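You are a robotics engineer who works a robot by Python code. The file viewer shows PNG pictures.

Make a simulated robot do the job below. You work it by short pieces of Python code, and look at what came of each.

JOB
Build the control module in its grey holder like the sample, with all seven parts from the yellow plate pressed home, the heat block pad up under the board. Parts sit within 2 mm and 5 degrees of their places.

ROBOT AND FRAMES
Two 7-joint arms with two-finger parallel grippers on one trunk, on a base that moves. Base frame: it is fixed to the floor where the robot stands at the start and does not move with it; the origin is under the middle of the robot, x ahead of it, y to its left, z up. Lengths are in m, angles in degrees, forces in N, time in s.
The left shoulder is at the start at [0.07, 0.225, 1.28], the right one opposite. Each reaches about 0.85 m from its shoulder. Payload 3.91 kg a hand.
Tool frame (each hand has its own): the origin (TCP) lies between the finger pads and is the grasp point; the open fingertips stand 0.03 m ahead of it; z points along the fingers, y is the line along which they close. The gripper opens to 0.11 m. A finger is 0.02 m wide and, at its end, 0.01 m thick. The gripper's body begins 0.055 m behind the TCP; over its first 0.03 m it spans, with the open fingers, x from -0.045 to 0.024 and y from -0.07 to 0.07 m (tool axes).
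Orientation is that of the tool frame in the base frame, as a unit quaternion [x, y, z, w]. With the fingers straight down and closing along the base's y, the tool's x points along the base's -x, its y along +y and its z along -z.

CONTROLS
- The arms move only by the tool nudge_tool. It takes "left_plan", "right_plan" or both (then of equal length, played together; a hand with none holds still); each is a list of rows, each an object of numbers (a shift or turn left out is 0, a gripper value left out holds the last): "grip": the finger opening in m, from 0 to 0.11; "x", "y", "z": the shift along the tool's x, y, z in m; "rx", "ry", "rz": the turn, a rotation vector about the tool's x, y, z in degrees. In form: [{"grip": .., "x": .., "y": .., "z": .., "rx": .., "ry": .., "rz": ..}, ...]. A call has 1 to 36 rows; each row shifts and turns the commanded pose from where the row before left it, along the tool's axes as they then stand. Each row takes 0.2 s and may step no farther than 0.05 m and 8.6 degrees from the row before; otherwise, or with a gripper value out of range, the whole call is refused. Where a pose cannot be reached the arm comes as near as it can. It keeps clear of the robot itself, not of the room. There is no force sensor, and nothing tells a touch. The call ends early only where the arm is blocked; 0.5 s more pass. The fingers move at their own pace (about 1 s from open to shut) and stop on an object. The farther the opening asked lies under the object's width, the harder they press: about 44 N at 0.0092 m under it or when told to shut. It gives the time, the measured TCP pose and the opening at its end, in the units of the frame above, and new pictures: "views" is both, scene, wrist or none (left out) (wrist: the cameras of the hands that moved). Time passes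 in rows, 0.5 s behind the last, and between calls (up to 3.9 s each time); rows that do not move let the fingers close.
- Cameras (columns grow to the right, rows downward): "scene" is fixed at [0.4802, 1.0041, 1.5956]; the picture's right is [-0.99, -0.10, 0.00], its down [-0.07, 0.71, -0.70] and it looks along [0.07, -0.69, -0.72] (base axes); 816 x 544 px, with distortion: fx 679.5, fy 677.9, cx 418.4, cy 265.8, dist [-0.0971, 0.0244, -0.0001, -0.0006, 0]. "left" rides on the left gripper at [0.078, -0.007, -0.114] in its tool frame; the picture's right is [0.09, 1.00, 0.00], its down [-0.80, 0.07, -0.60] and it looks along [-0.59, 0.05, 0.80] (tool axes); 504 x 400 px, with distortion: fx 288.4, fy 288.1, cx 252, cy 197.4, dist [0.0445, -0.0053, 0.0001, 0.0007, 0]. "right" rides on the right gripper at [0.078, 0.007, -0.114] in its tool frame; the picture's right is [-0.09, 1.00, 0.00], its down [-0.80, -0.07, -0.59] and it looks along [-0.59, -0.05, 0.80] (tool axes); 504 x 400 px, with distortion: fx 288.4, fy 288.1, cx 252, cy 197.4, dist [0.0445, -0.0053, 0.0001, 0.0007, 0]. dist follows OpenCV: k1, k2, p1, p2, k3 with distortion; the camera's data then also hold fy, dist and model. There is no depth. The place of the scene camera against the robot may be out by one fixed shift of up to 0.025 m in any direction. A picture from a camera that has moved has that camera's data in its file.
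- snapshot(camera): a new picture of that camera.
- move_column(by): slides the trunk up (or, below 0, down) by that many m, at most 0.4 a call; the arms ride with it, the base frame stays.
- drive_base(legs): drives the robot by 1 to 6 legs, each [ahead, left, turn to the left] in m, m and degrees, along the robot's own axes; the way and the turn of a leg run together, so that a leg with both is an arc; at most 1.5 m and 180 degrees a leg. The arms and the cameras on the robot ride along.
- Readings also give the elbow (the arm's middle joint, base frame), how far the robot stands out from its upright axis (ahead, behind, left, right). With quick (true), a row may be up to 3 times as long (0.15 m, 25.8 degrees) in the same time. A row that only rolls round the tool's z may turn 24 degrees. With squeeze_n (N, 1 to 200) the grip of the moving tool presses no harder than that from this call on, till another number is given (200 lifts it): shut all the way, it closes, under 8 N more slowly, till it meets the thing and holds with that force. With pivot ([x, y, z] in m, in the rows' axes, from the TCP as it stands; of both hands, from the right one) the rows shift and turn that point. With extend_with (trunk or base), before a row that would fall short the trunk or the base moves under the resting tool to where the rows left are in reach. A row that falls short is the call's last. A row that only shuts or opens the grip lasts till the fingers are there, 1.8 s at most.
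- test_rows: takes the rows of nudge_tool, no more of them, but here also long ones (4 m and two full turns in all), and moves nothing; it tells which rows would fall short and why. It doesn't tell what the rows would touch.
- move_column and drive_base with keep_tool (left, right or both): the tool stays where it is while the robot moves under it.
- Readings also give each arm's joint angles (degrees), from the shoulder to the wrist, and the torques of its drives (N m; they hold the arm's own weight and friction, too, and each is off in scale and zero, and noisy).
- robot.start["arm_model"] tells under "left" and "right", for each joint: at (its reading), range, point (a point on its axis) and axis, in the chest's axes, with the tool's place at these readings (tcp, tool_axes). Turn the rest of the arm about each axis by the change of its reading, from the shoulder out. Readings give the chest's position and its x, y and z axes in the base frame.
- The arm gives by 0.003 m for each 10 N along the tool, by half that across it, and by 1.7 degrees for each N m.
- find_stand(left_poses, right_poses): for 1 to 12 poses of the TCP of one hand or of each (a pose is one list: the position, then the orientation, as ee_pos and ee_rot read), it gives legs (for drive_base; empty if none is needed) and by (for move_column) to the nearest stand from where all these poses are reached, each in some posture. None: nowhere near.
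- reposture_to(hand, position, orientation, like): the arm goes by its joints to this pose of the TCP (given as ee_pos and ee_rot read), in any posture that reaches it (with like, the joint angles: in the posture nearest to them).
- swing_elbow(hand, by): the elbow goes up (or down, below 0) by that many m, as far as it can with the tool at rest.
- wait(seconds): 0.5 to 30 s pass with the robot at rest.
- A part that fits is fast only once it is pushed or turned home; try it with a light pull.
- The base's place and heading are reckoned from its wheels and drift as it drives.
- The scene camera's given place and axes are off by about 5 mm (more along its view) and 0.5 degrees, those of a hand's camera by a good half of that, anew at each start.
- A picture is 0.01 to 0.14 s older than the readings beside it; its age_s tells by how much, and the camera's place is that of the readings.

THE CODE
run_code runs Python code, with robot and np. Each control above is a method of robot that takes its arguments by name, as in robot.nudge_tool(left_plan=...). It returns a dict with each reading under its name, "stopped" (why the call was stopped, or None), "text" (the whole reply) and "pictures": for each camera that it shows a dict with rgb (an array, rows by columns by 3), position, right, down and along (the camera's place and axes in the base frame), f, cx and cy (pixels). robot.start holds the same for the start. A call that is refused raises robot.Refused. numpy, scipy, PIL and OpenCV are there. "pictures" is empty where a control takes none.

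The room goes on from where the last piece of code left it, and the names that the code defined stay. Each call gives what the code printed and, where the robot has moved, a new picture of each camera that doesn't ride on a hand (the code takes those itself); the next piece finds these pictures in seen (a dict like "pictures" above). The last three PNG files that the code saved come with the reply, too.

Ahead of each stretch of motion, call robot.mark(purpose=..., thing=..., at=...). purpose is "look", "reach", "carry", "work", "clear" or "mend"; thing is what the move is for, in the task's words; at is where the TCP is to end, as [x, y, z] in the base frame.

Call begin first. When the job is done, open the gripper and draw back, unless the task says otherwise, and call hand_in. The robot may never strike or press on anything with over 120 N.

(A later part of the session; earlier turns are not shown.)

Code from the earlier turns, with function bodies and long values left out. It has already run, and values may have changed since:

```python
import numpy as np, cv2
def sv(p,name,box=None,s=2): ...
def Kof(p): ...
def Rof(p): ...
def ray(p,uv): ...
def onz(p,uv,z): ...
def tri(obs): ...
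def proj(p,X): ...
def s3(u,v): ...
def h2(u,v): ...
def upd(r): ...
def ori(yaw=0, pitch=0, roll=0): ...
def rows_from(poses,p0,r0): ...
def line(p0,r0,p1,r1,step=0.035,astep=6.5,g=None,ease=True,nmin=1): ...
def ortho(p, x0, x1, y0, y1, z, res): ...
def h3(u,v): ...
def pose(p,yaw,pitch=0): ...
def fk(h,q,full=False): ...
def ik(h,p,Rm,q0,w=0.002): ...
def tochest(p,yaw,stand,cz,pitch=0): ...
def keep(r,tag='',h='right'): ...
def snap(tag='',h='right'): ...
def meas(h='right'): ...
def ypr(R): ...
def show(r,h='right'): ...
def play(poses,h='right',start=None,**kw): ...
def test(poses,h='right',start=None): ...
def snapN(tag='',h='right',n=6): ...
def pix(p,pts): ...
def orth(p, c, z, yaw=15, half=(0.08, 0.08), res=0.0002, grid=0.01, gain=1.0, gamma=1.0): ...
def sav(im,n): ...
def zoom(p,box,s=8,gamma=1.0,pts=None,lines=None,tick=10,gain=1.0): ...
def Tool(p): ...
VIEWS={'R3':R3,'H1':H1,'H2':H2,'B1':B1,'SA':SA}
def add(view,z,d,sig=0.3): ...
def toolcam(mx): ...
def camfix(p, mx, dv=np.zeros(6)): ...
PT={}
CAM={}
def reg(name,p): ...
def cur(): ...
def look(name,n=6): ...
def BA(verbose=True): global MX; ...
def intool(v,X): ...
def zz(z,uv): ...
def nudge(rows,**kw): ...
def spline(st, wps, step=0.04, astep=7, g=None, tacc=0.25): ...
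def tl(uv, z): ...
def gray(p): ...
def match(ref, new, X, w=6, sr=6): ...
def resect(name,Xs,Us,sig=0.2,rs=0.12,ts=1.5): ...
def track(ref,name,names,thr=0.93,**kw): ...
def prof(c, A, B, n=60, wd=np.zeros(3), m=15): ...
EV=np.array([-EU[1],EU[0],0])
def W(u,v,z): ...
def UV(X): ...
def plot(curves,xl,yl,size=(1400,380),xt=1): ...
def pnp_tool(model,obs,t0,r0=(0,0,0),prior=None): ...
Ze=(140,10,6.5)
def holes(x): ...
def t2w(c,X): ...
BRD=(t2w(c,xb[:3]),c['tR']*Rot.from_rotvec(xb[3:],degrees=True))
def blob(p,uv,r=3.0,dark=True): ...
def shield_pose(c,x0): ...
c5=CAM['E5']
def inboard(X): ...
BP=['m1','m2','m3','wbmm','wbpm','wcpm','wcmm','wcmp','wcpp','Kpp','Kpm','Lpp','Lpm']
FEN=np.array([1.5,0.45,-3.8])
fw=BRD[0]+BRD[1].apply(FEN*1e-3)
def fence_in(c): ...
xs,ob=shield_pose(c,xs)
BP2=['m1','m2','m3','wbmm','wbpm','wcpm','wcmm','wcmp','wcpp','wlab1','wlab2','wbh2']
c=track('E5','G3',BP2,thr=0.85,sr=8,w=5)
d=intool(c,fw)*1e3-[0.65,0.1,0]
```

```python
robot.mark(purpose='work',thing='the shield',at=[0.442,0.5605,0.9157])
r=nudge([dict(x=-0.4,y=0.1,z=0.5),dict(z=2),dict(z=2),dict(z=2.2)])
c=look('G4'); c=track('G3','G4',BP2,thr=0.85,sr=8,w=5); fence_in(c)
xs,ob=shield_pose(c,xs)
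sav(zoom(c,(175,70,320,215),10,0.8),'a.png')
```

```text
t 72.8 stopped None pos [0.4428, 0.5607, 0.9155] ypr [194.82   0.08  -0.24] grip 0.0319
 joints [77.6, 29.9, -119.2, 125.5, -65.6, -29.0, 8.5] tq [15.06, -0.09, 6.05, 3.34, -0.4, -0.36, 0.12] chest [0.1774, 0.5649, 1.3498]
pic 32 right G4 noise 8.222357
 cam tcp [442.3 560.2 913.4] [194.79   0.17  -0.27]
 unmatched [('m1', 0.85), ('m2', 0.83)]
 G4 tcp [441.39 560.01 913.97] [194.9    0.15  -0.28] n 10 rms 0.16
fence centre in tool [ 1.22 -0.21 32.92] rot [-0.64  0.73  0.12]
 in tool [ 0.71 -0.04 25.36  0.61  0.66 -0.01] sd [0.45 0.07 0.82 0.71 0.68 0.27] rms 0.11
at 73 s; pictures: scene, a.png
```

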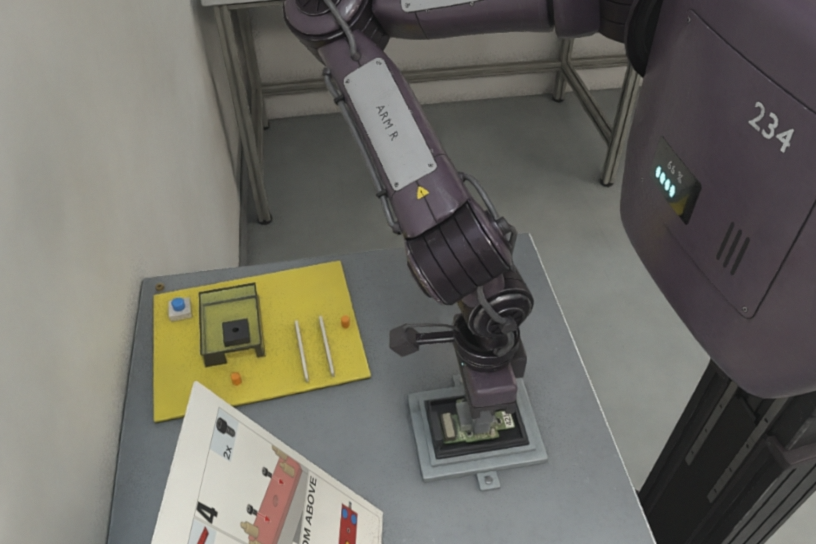

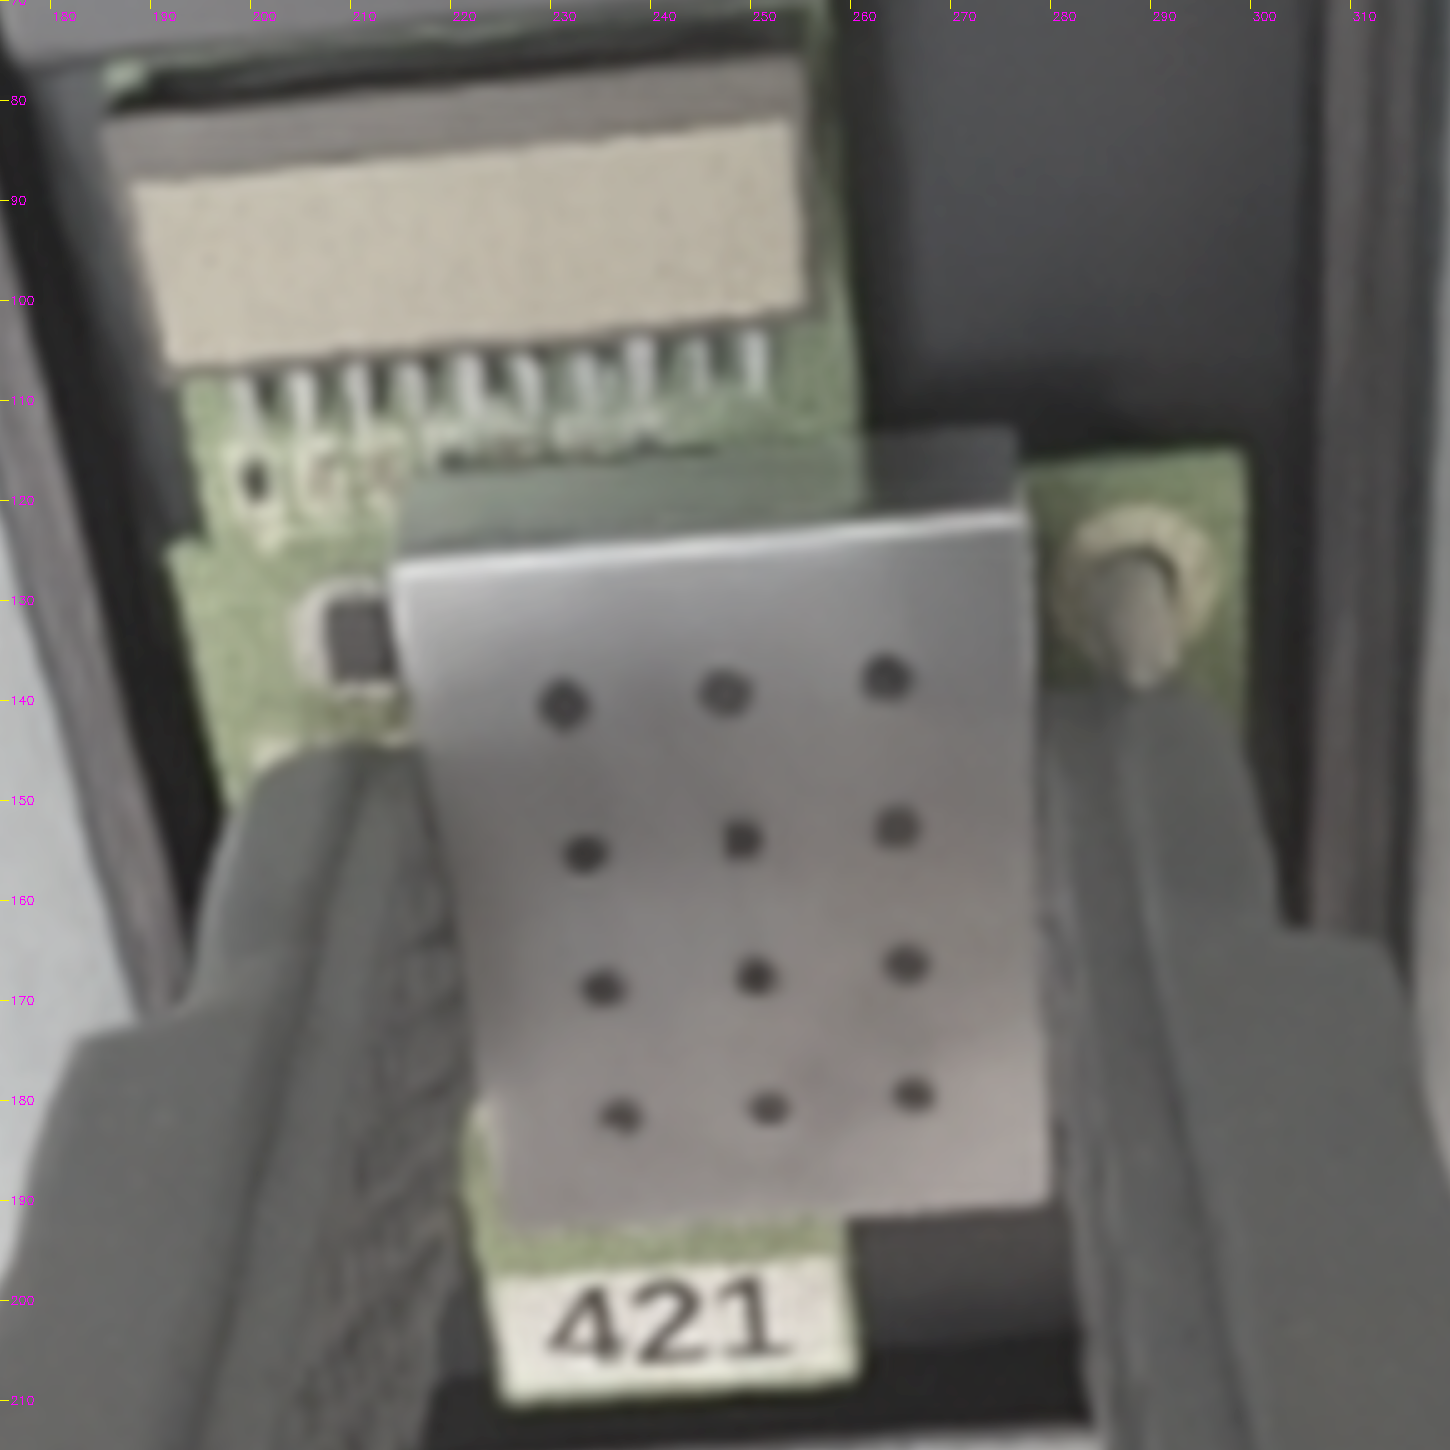

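```python
r=nudge([dict(z=2),dict(z=2.5),dict(z=2.5),dict(z=1.5),{}])
c=look('G5'); c=track('G4','G5',BP2,thr=0.85,sr=8,w=5); fence_in(c)
xs,ob=shield_pose(c,xs)
sav(zoom(c,(175,70,320,215),10,0.8),'a.png')
```

```text
t 73.9 stopped None pos [0.4413, 0.5601, 0.913] ypr [194.82  -0.     0.  ] grip 0.0319
 joints [77.2, 29.6, -119.2, 125.0, -65.7, -29.0, 8.4] tq [11.65, 0.28, 2.78, -0.84, 0.6, -0.49, 0.08] chest [0.1747, 0.5661, 1.3504]
pic 33 right G5 noise 1.88818
 cam tcp [441.3 559.5 911.3] [194.84   0.09  -0.05]
 unmatched [('m3', 0)]
 G5 tcp [440.79 560.12 912.54] [194.89   0.11  -0.06] n 11 rms 0.11
fence centre in tool [ 1.76 -0.08 31.48] rot [-0.41  0.69  0.11]
 in tool [ 0.8  -0.02 25.21  0.6   0.66 -0.02] sd [0.45 0.07 0.82 0.71 0.69 0.27] rms 0.11
at 74 s; pictures: scene, a.png
```

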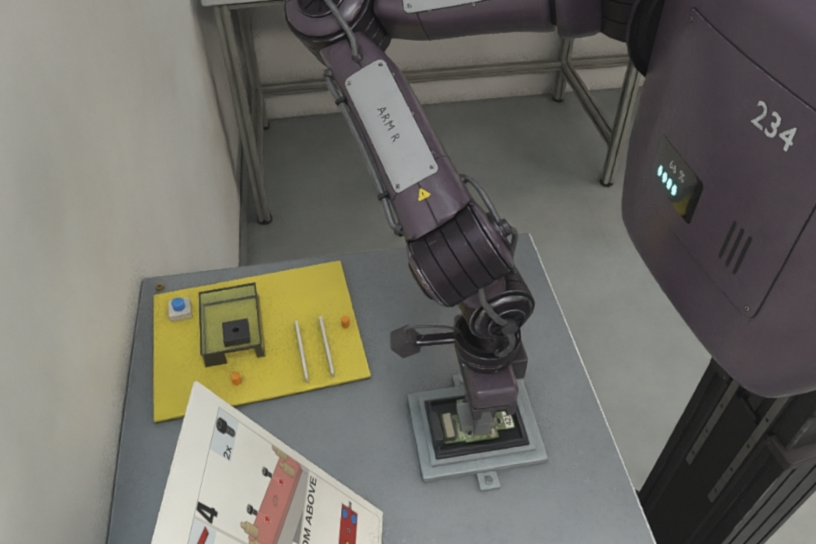

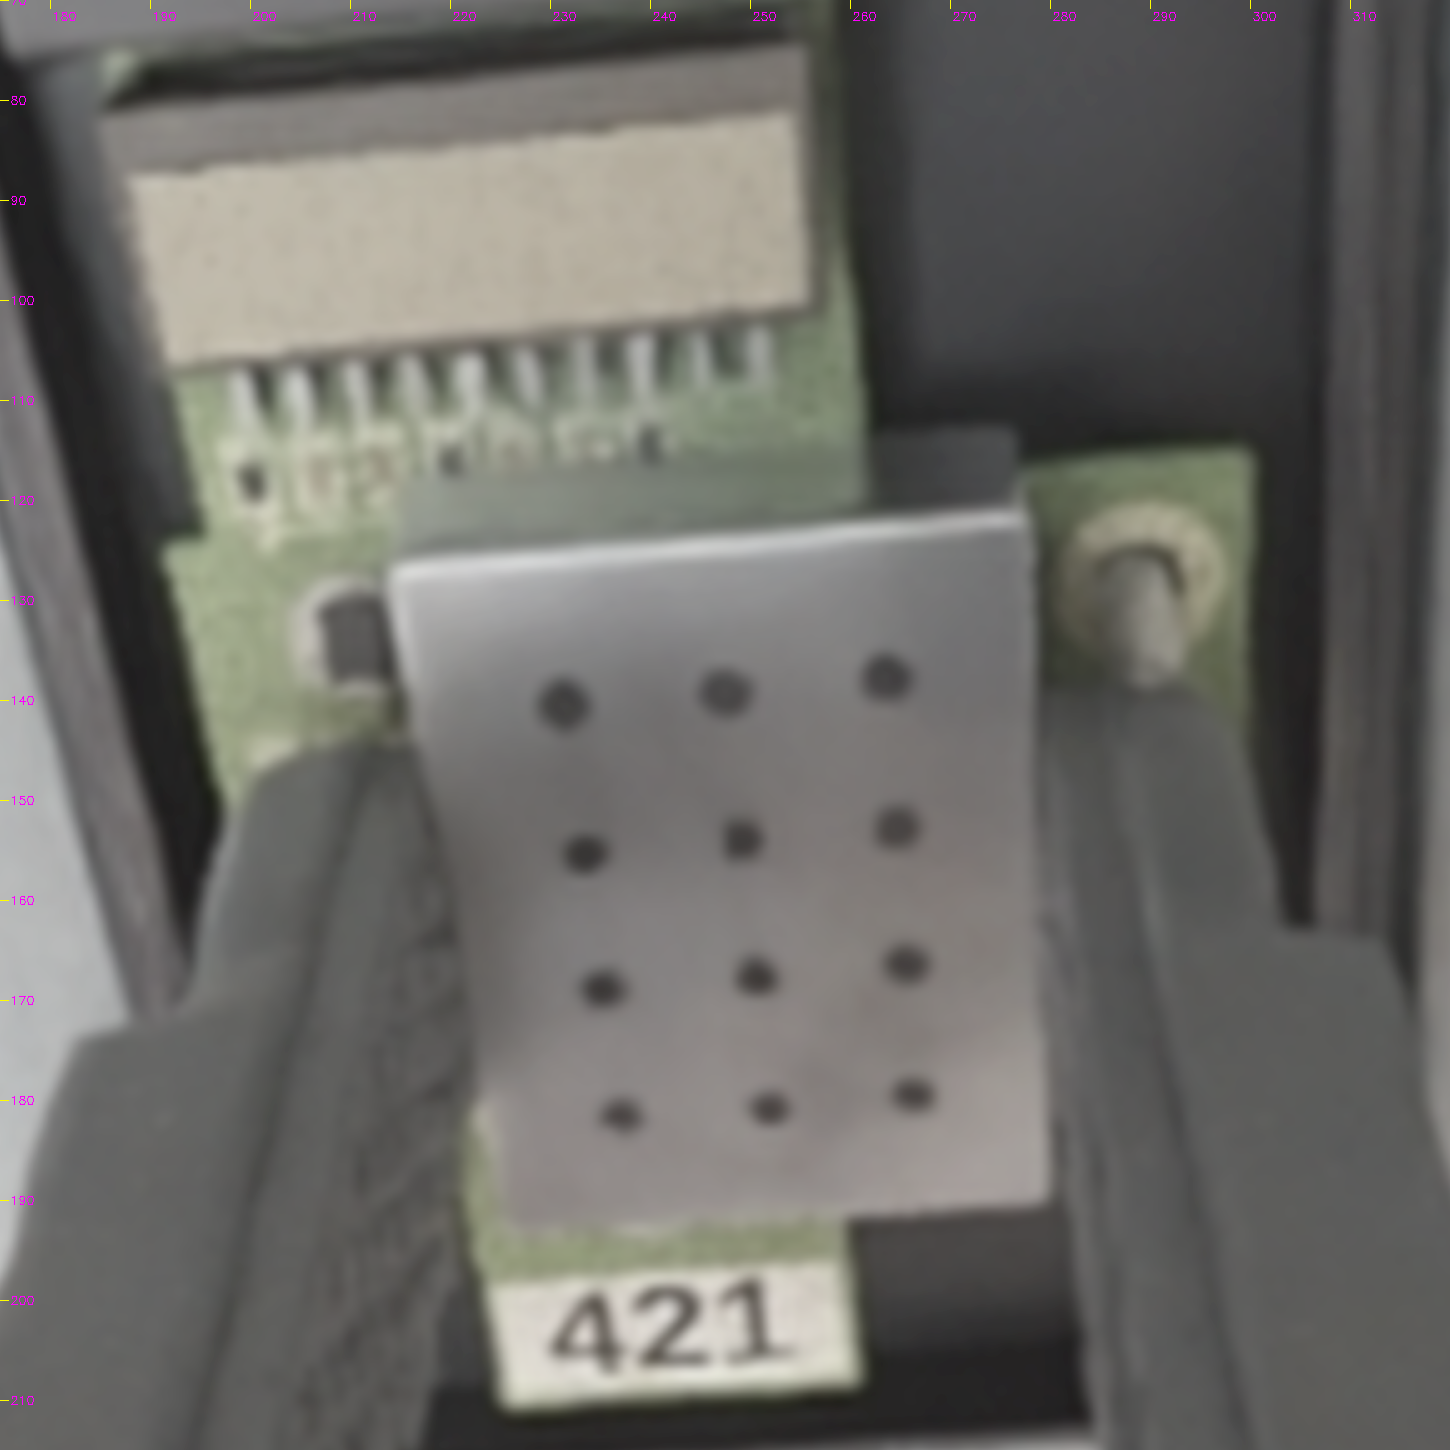

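```python
reg('G5h',VIEWS['G5']); ch=track('E5','G5h',['Kpp','Kpm','Lpp','Lpm','Opp','Opm'],sr=8)
r=nudge([dict(z=-4),dict(z=-3),dict(z=-1.9),{}])
c=look('G6'); c=track('G5','G6',BP2,thr=0.85,sr=8,w=5); fence_in(c)
reg('G6h',VIEWS['G6']); ch=track('G5h','G6h',['Kpp','Kpm','Lpp','Lpm','Opp','Opm'],sr=8)
xs,ob=shield_pose(c,xs)
sav(np.hstack([zoom(CAM['G5'],(160,30,330,230),4.4,0.8),zoom(c,(160,30,330,230),4.4,0.8)]),'a.png')
```

```text
G5h tcp [441.13 560.16 912.78] [194.85   0.11  -0.05] n 6 rms 0.11
t 74.8 stopped None pos [0.4414, 0.56, 0.9135] ypr [194.82   0.21  -0.14] grip 0.0319
 joints [77.3, 29.8, -119.1, 125.3, -65.9, -29.0, 8.7] tq [16.37, 0.61, 6.51, 4.01, 0.02, -0.54, 0.03] chest [0.1784, 0.5648, 1.3498]
pic 34 right G6 noise 2.3023858
 cam tcp [441.1 560.6 912.8] [194.71   0.24  -0.18]
 G6 tcp [440.77 560.13 912.75] [194.79   0.21  -0.16] n 12 rms 0.08
fence centre in tool [ 1.83 -0.01 31.7 ] rot [-0.52  0.79  0.02]
 G6h tcp [441.11 560.15 912.91] [194.76   0.23  -0.18] n 6 rms 0.05
 in tool [ 0.74 -0.04 25.32  0.63  0.71 -0.01] sd [0.45 0.07 0.82 0.7  0.68 0.27] rms 0.11
at 75 s; pictures: scene, a.png
```

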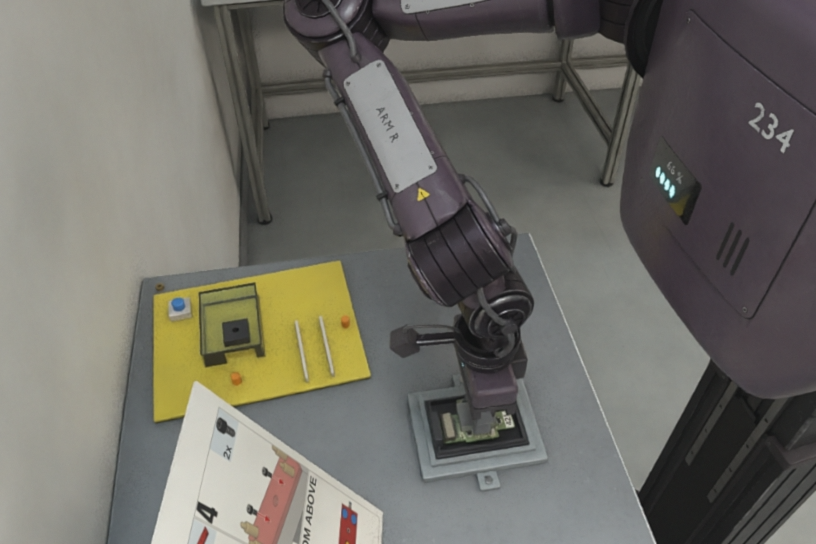

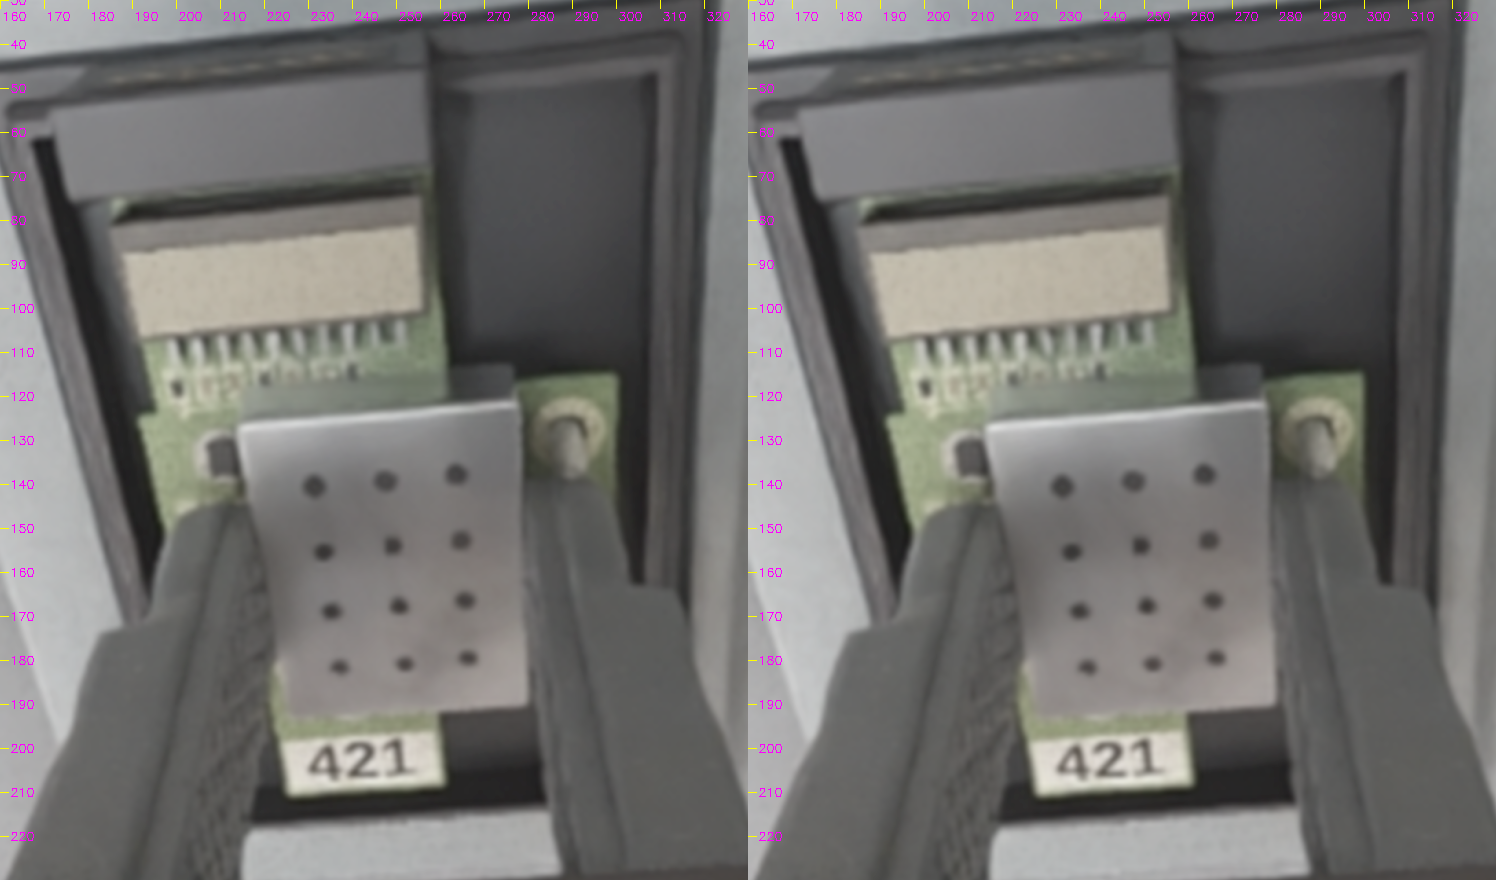

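```python
r=nudge([dict(z=-1.5),{}])
c=look('G7'); c=track('G6','G7',BP2,thr=0.85,sr=8,w=5); fence_in(c)
reg('G7h',VIEWS['G7']); ch=track('G6h','G7h',['Kpp','Kpm','Lpp','Lpm'],sr=8)
reg('G7o',VIEWS['G7']); ch=track('G6h','G7o',['Opp','Opm'],sr=8)
sav(np.hstack([zoom(CAM['G6'],(140,20,340,230),3.7,0.8),zoom(c,(140,20,340,230),3.7,0.8)]),'a.png')
def diffim(a,b,box,s=6):
    A=gray(a);B=gray(b);B=B*A.mean()/B.mean()
    return zoom(np.clip(np.stack([A,B,B],-1),0,255).astype('u1'),box,s,0.7)
sav(diffim(CAM['G6'],c,(120,10,370,230)),'b.png')
```

```text
t 75.3 stopped None pos [0.4425, 0.5612, 0.9159] ypr [194.82   0.21  -0.14] grip 0.0319
 joints [77.4, 29.8, -119.0, 125.6, -66.1, -28.9, 8.9] tq [16.66, 0.35, 6.49, 3.59, -0.19, -0.5, 0.05] chest [0.1783, 0.5648, 1.3501]
pic 35 right G7 noise 2.2008028
 cam tcp [441.5 561.2 913.9] [194.7    0.14  -0.12]
 G7 tcp [441.32 560.2  912.7 ] [194.76   0.33  -0.13] n 12 rms 0.11
fence centre in tool [ 1.35 -0.11 31.64] rot [-0.48  0.91 -0.01]
 G7h tcp [441.27 560.15 914.79] [194.79   0.16  -0.15] n 4 rms 0.10
 G7o tcp [441.09 560.17 914.63] [194.71   0.15  -0.11] n 2 rms 0.01
at 75 s; pictures: scene, a.png, b.png
```

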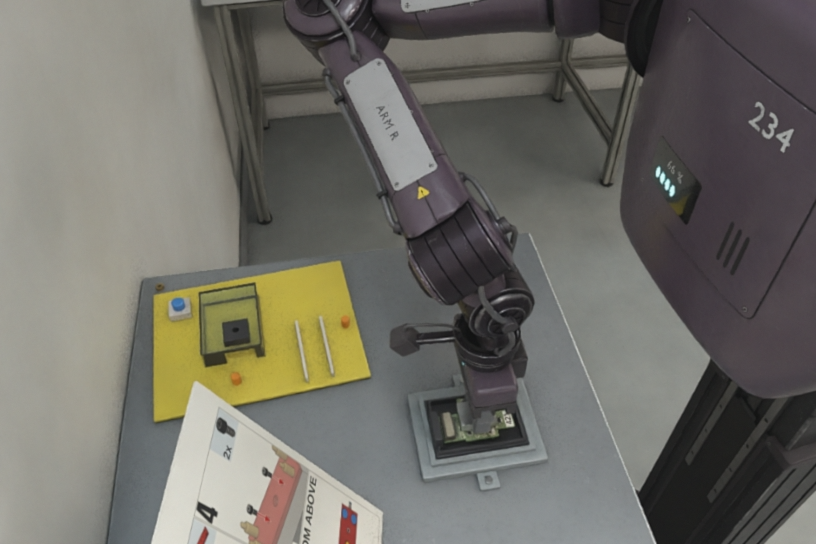

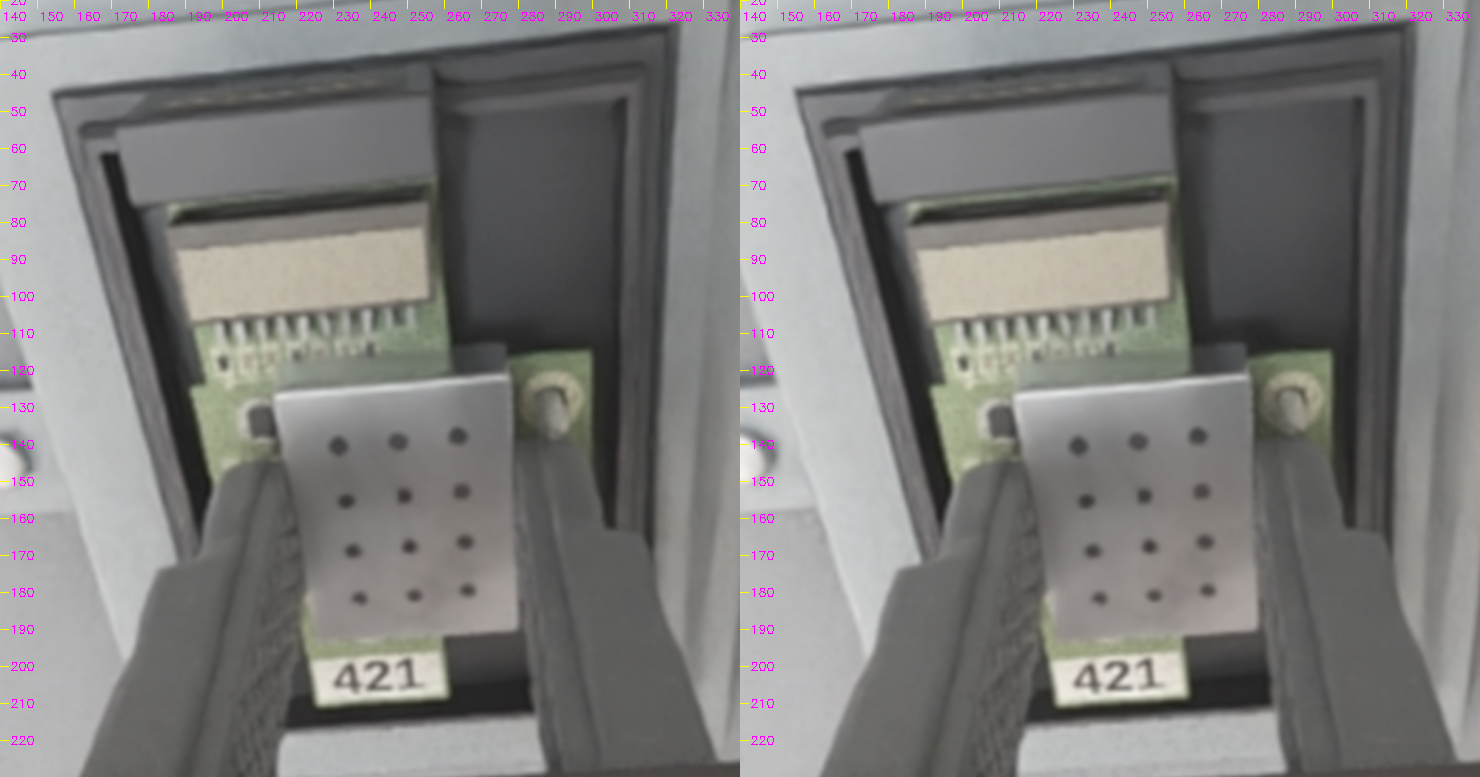

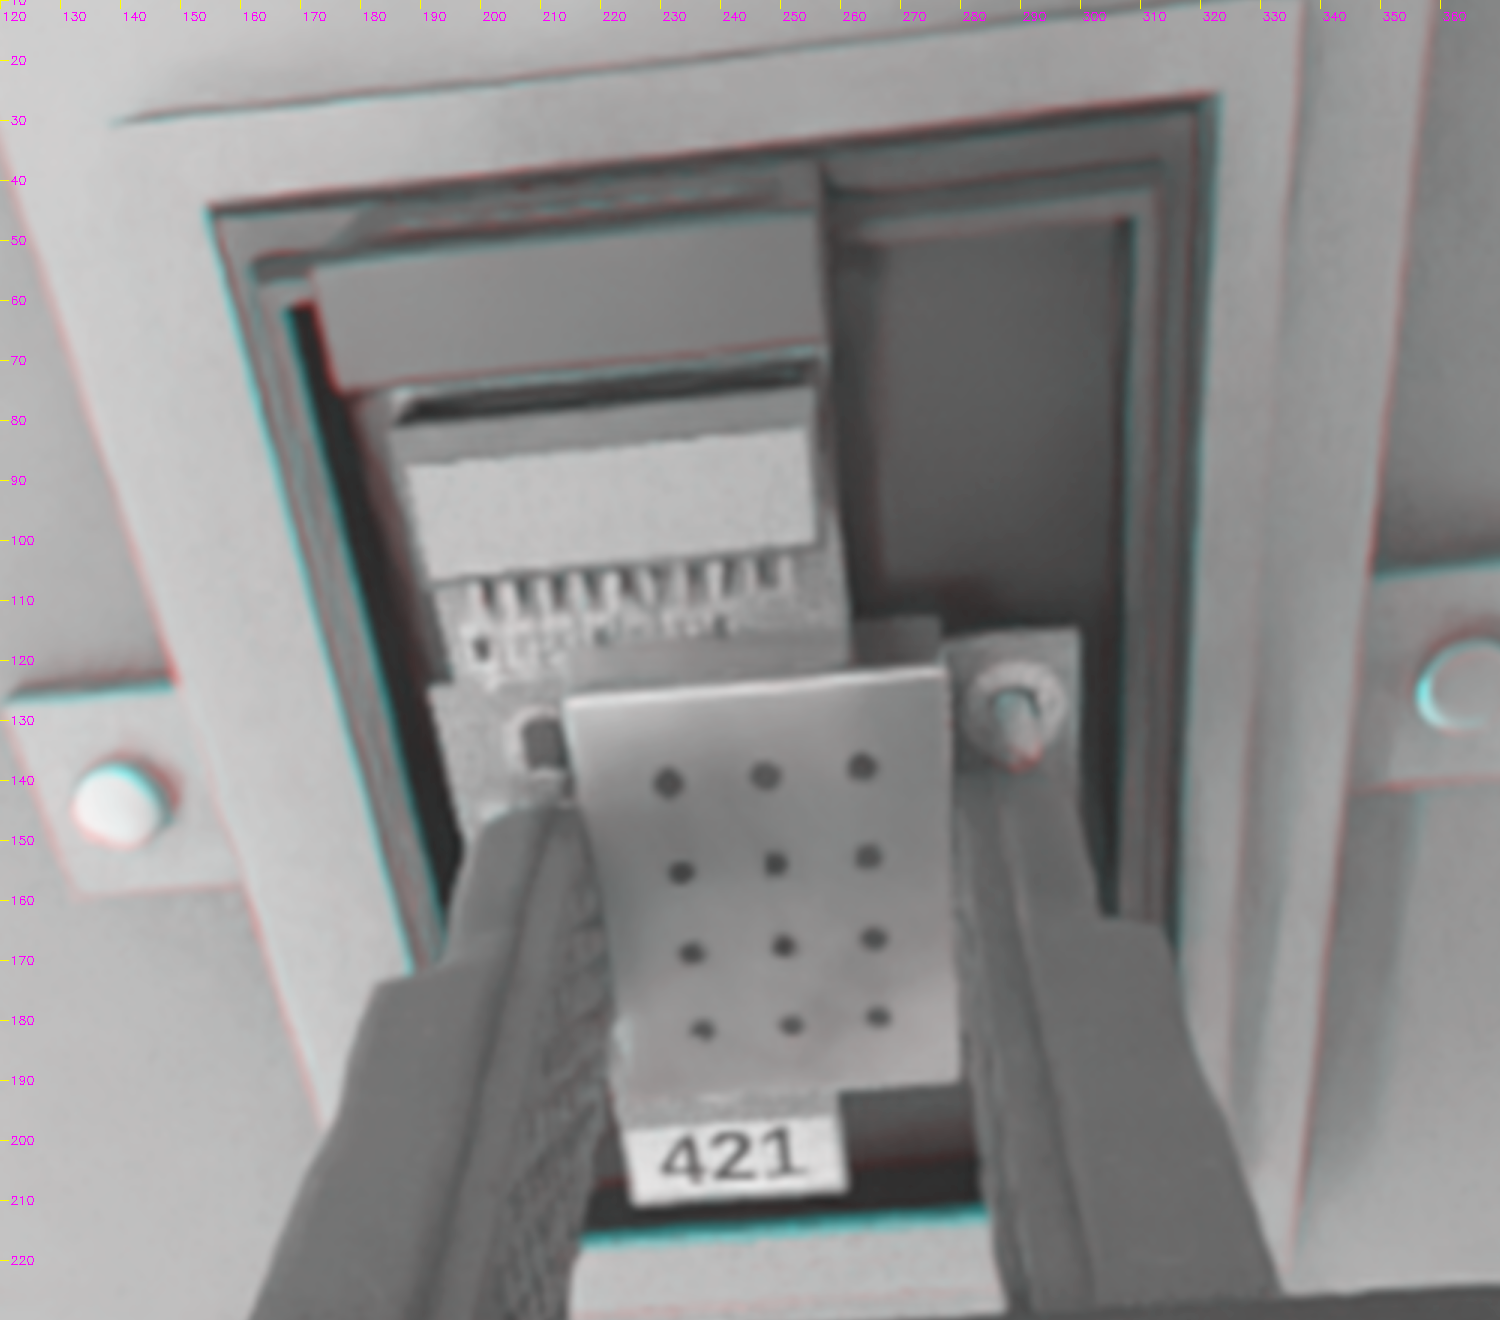

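```python
r=nudge([dict(z=3,x=0.3),dict(z=3.5),dict(z=3.5),{},dict(z=-4),dict(z=-2.5)])
robot.mark(purpose='clear',thing='the shield',at=[0.441,0.560,0.94])
r=nudge([dict(grip=38),dict(z=-4),dict(z=-10),dict(z=-12)])
c=look('G8'); c=track('E5','G8',['Kpp','Kpm','Lpp','Lpm','Kmp','Lmp'],sr=8,thr=0.88)
reg('G8b',VIEWS['G8']); cb=track('G5','G8b',['m1','wbmm','wbpm','wcpm','wcmm','wcmp','wcpp','wlab1','wlab2'],thr=0.85,sr=8,w=5)
sav(zoom(c,(160,10,340,210),7,0.8),'a.png')
```

```text
t 76.7 stopped None pos [0.4417, 0.5603, 0.9128] ypr [194.59   0.34  -0.04] grip 0.0319
 joints [77.2, 29.8, -118.9, 125.1, -65.9, -28.8, 8.5] tq [17.92, 1.09, 6.78, 2.49, -0.31, -0.85, 0.03] chest [0.1766, 0.5653, 1.3492]
t 78.4 stopped None pos [0.4422, 0.5596, 0.9401] ypr [194.36  -0.23   0.03] grip 0.0379
 joints [79.9, 30.4, -116.6, 129.2, -69.9, -26.8, 13.2] tq [15.25, 0.18, 5.97, 4.5, -0.12, -0.06, 0.08] chest [0.1775, 0.5649, 1.3496]
pic 36 right G8 noise 5.17708
 cam tcp [442.2 559.6 937.5] [194.15  -0.27   0.06]
 unmatched [('Lmp', 0)]
 G8 tcp [442.31 559.9  938.  ] [194.28  -0.26   0.  ] n 5 rms 0.35
 G8b tcp [442.14 560.01 937.69] [194.3   -0.18   0.04] n 9 rms 0.14
at 78 s; pictures: scene, a.png
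```

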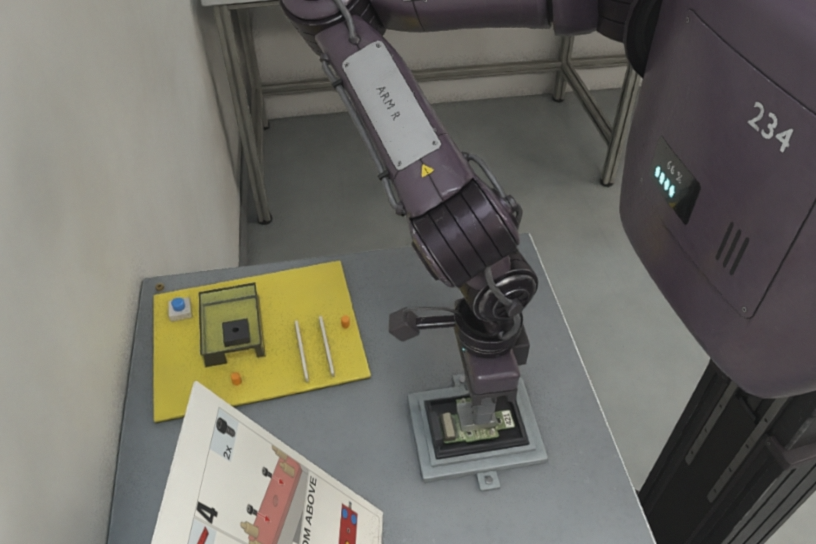

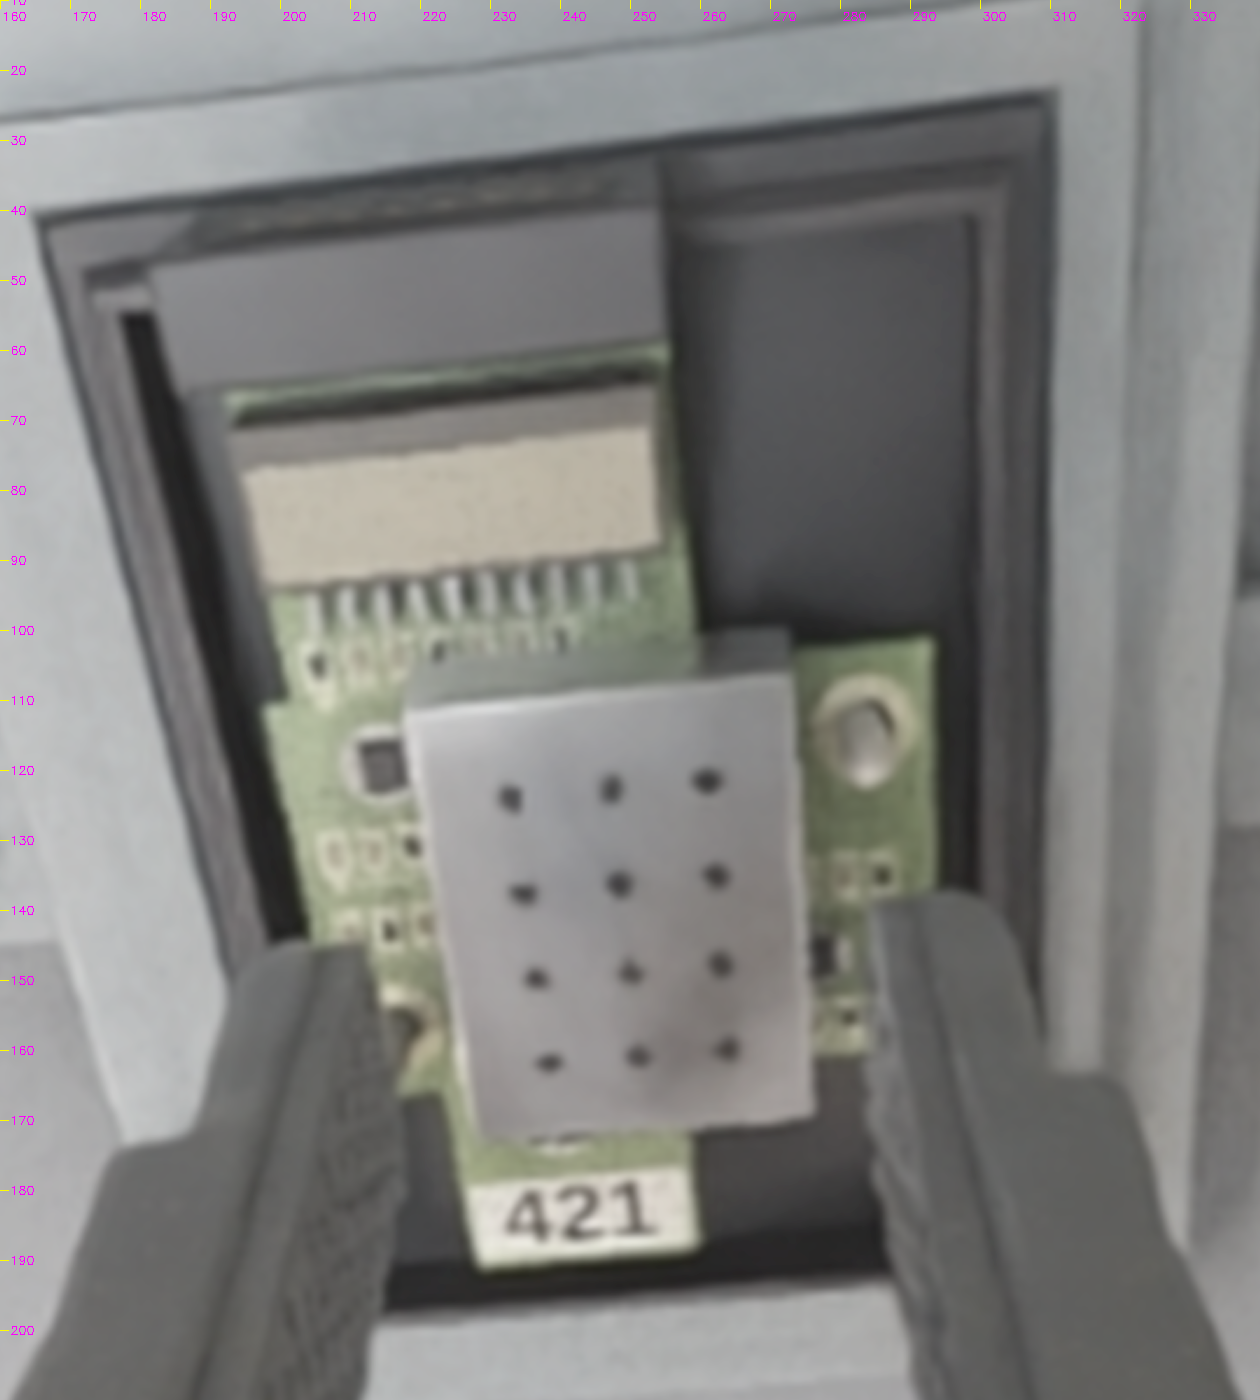

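```python
st=(c['ttcp'],c['tR'])
Rt=ori(285);tgt=PT['cap2']*[1,1,0]+[0,0,0.906]+EV*0.0045
poses=spline(st,[(st[0]+[0.02,0,0.03],ori(200),200),(tgt+[0,0,0.06],Rt,285),(tgt,Rt,285)],g=0.022)
print(len(poses),[np.round(p[0],3) for p in poses[-6:]])
if test(poses,start=st):
    robot.mark(purpose='reach',thing='the first orange cap',at=[float(tgt[0]),float(tgt[1]),0.891])
    r=play(poses,start=st); c=look('J1'); sav(zoom(c,(190,100,310,220),12,0.9),'a.png'); sv(c,'b.png',s=3)
```

```text
19 [array([0.693, 0.536, 0.958]), array([0.711, 0.534, 0.953]), array([0.727, 0.532, 0.946]), array([0.74 , 0.531, 0.935]), array([0.749, 0.53 , 0.92 ]), array([0.751, 0.53 , 0.906])]
every row is in reach
t 82.6 stopped None pos [0.7516, 0.5324, 0.9051] ypr [285.11  -0.04  -0.32] grip 0.0217
 joints [89.3, 33.2, -125.8, 77.8, -54.3, 6.6, -126.9] tq [23.98, 0.35, 6.62, -1.62, 0.11, -0.14, 0.1] chest [0.1793, 0.5647, 1.3483]
pic 37 right J1 noise 3.330423
 cam tcp [750.1 532.1 904.8] [285.09   0.11  -0.28]
at 83 s; pictures: scene, a.png, b.png
```

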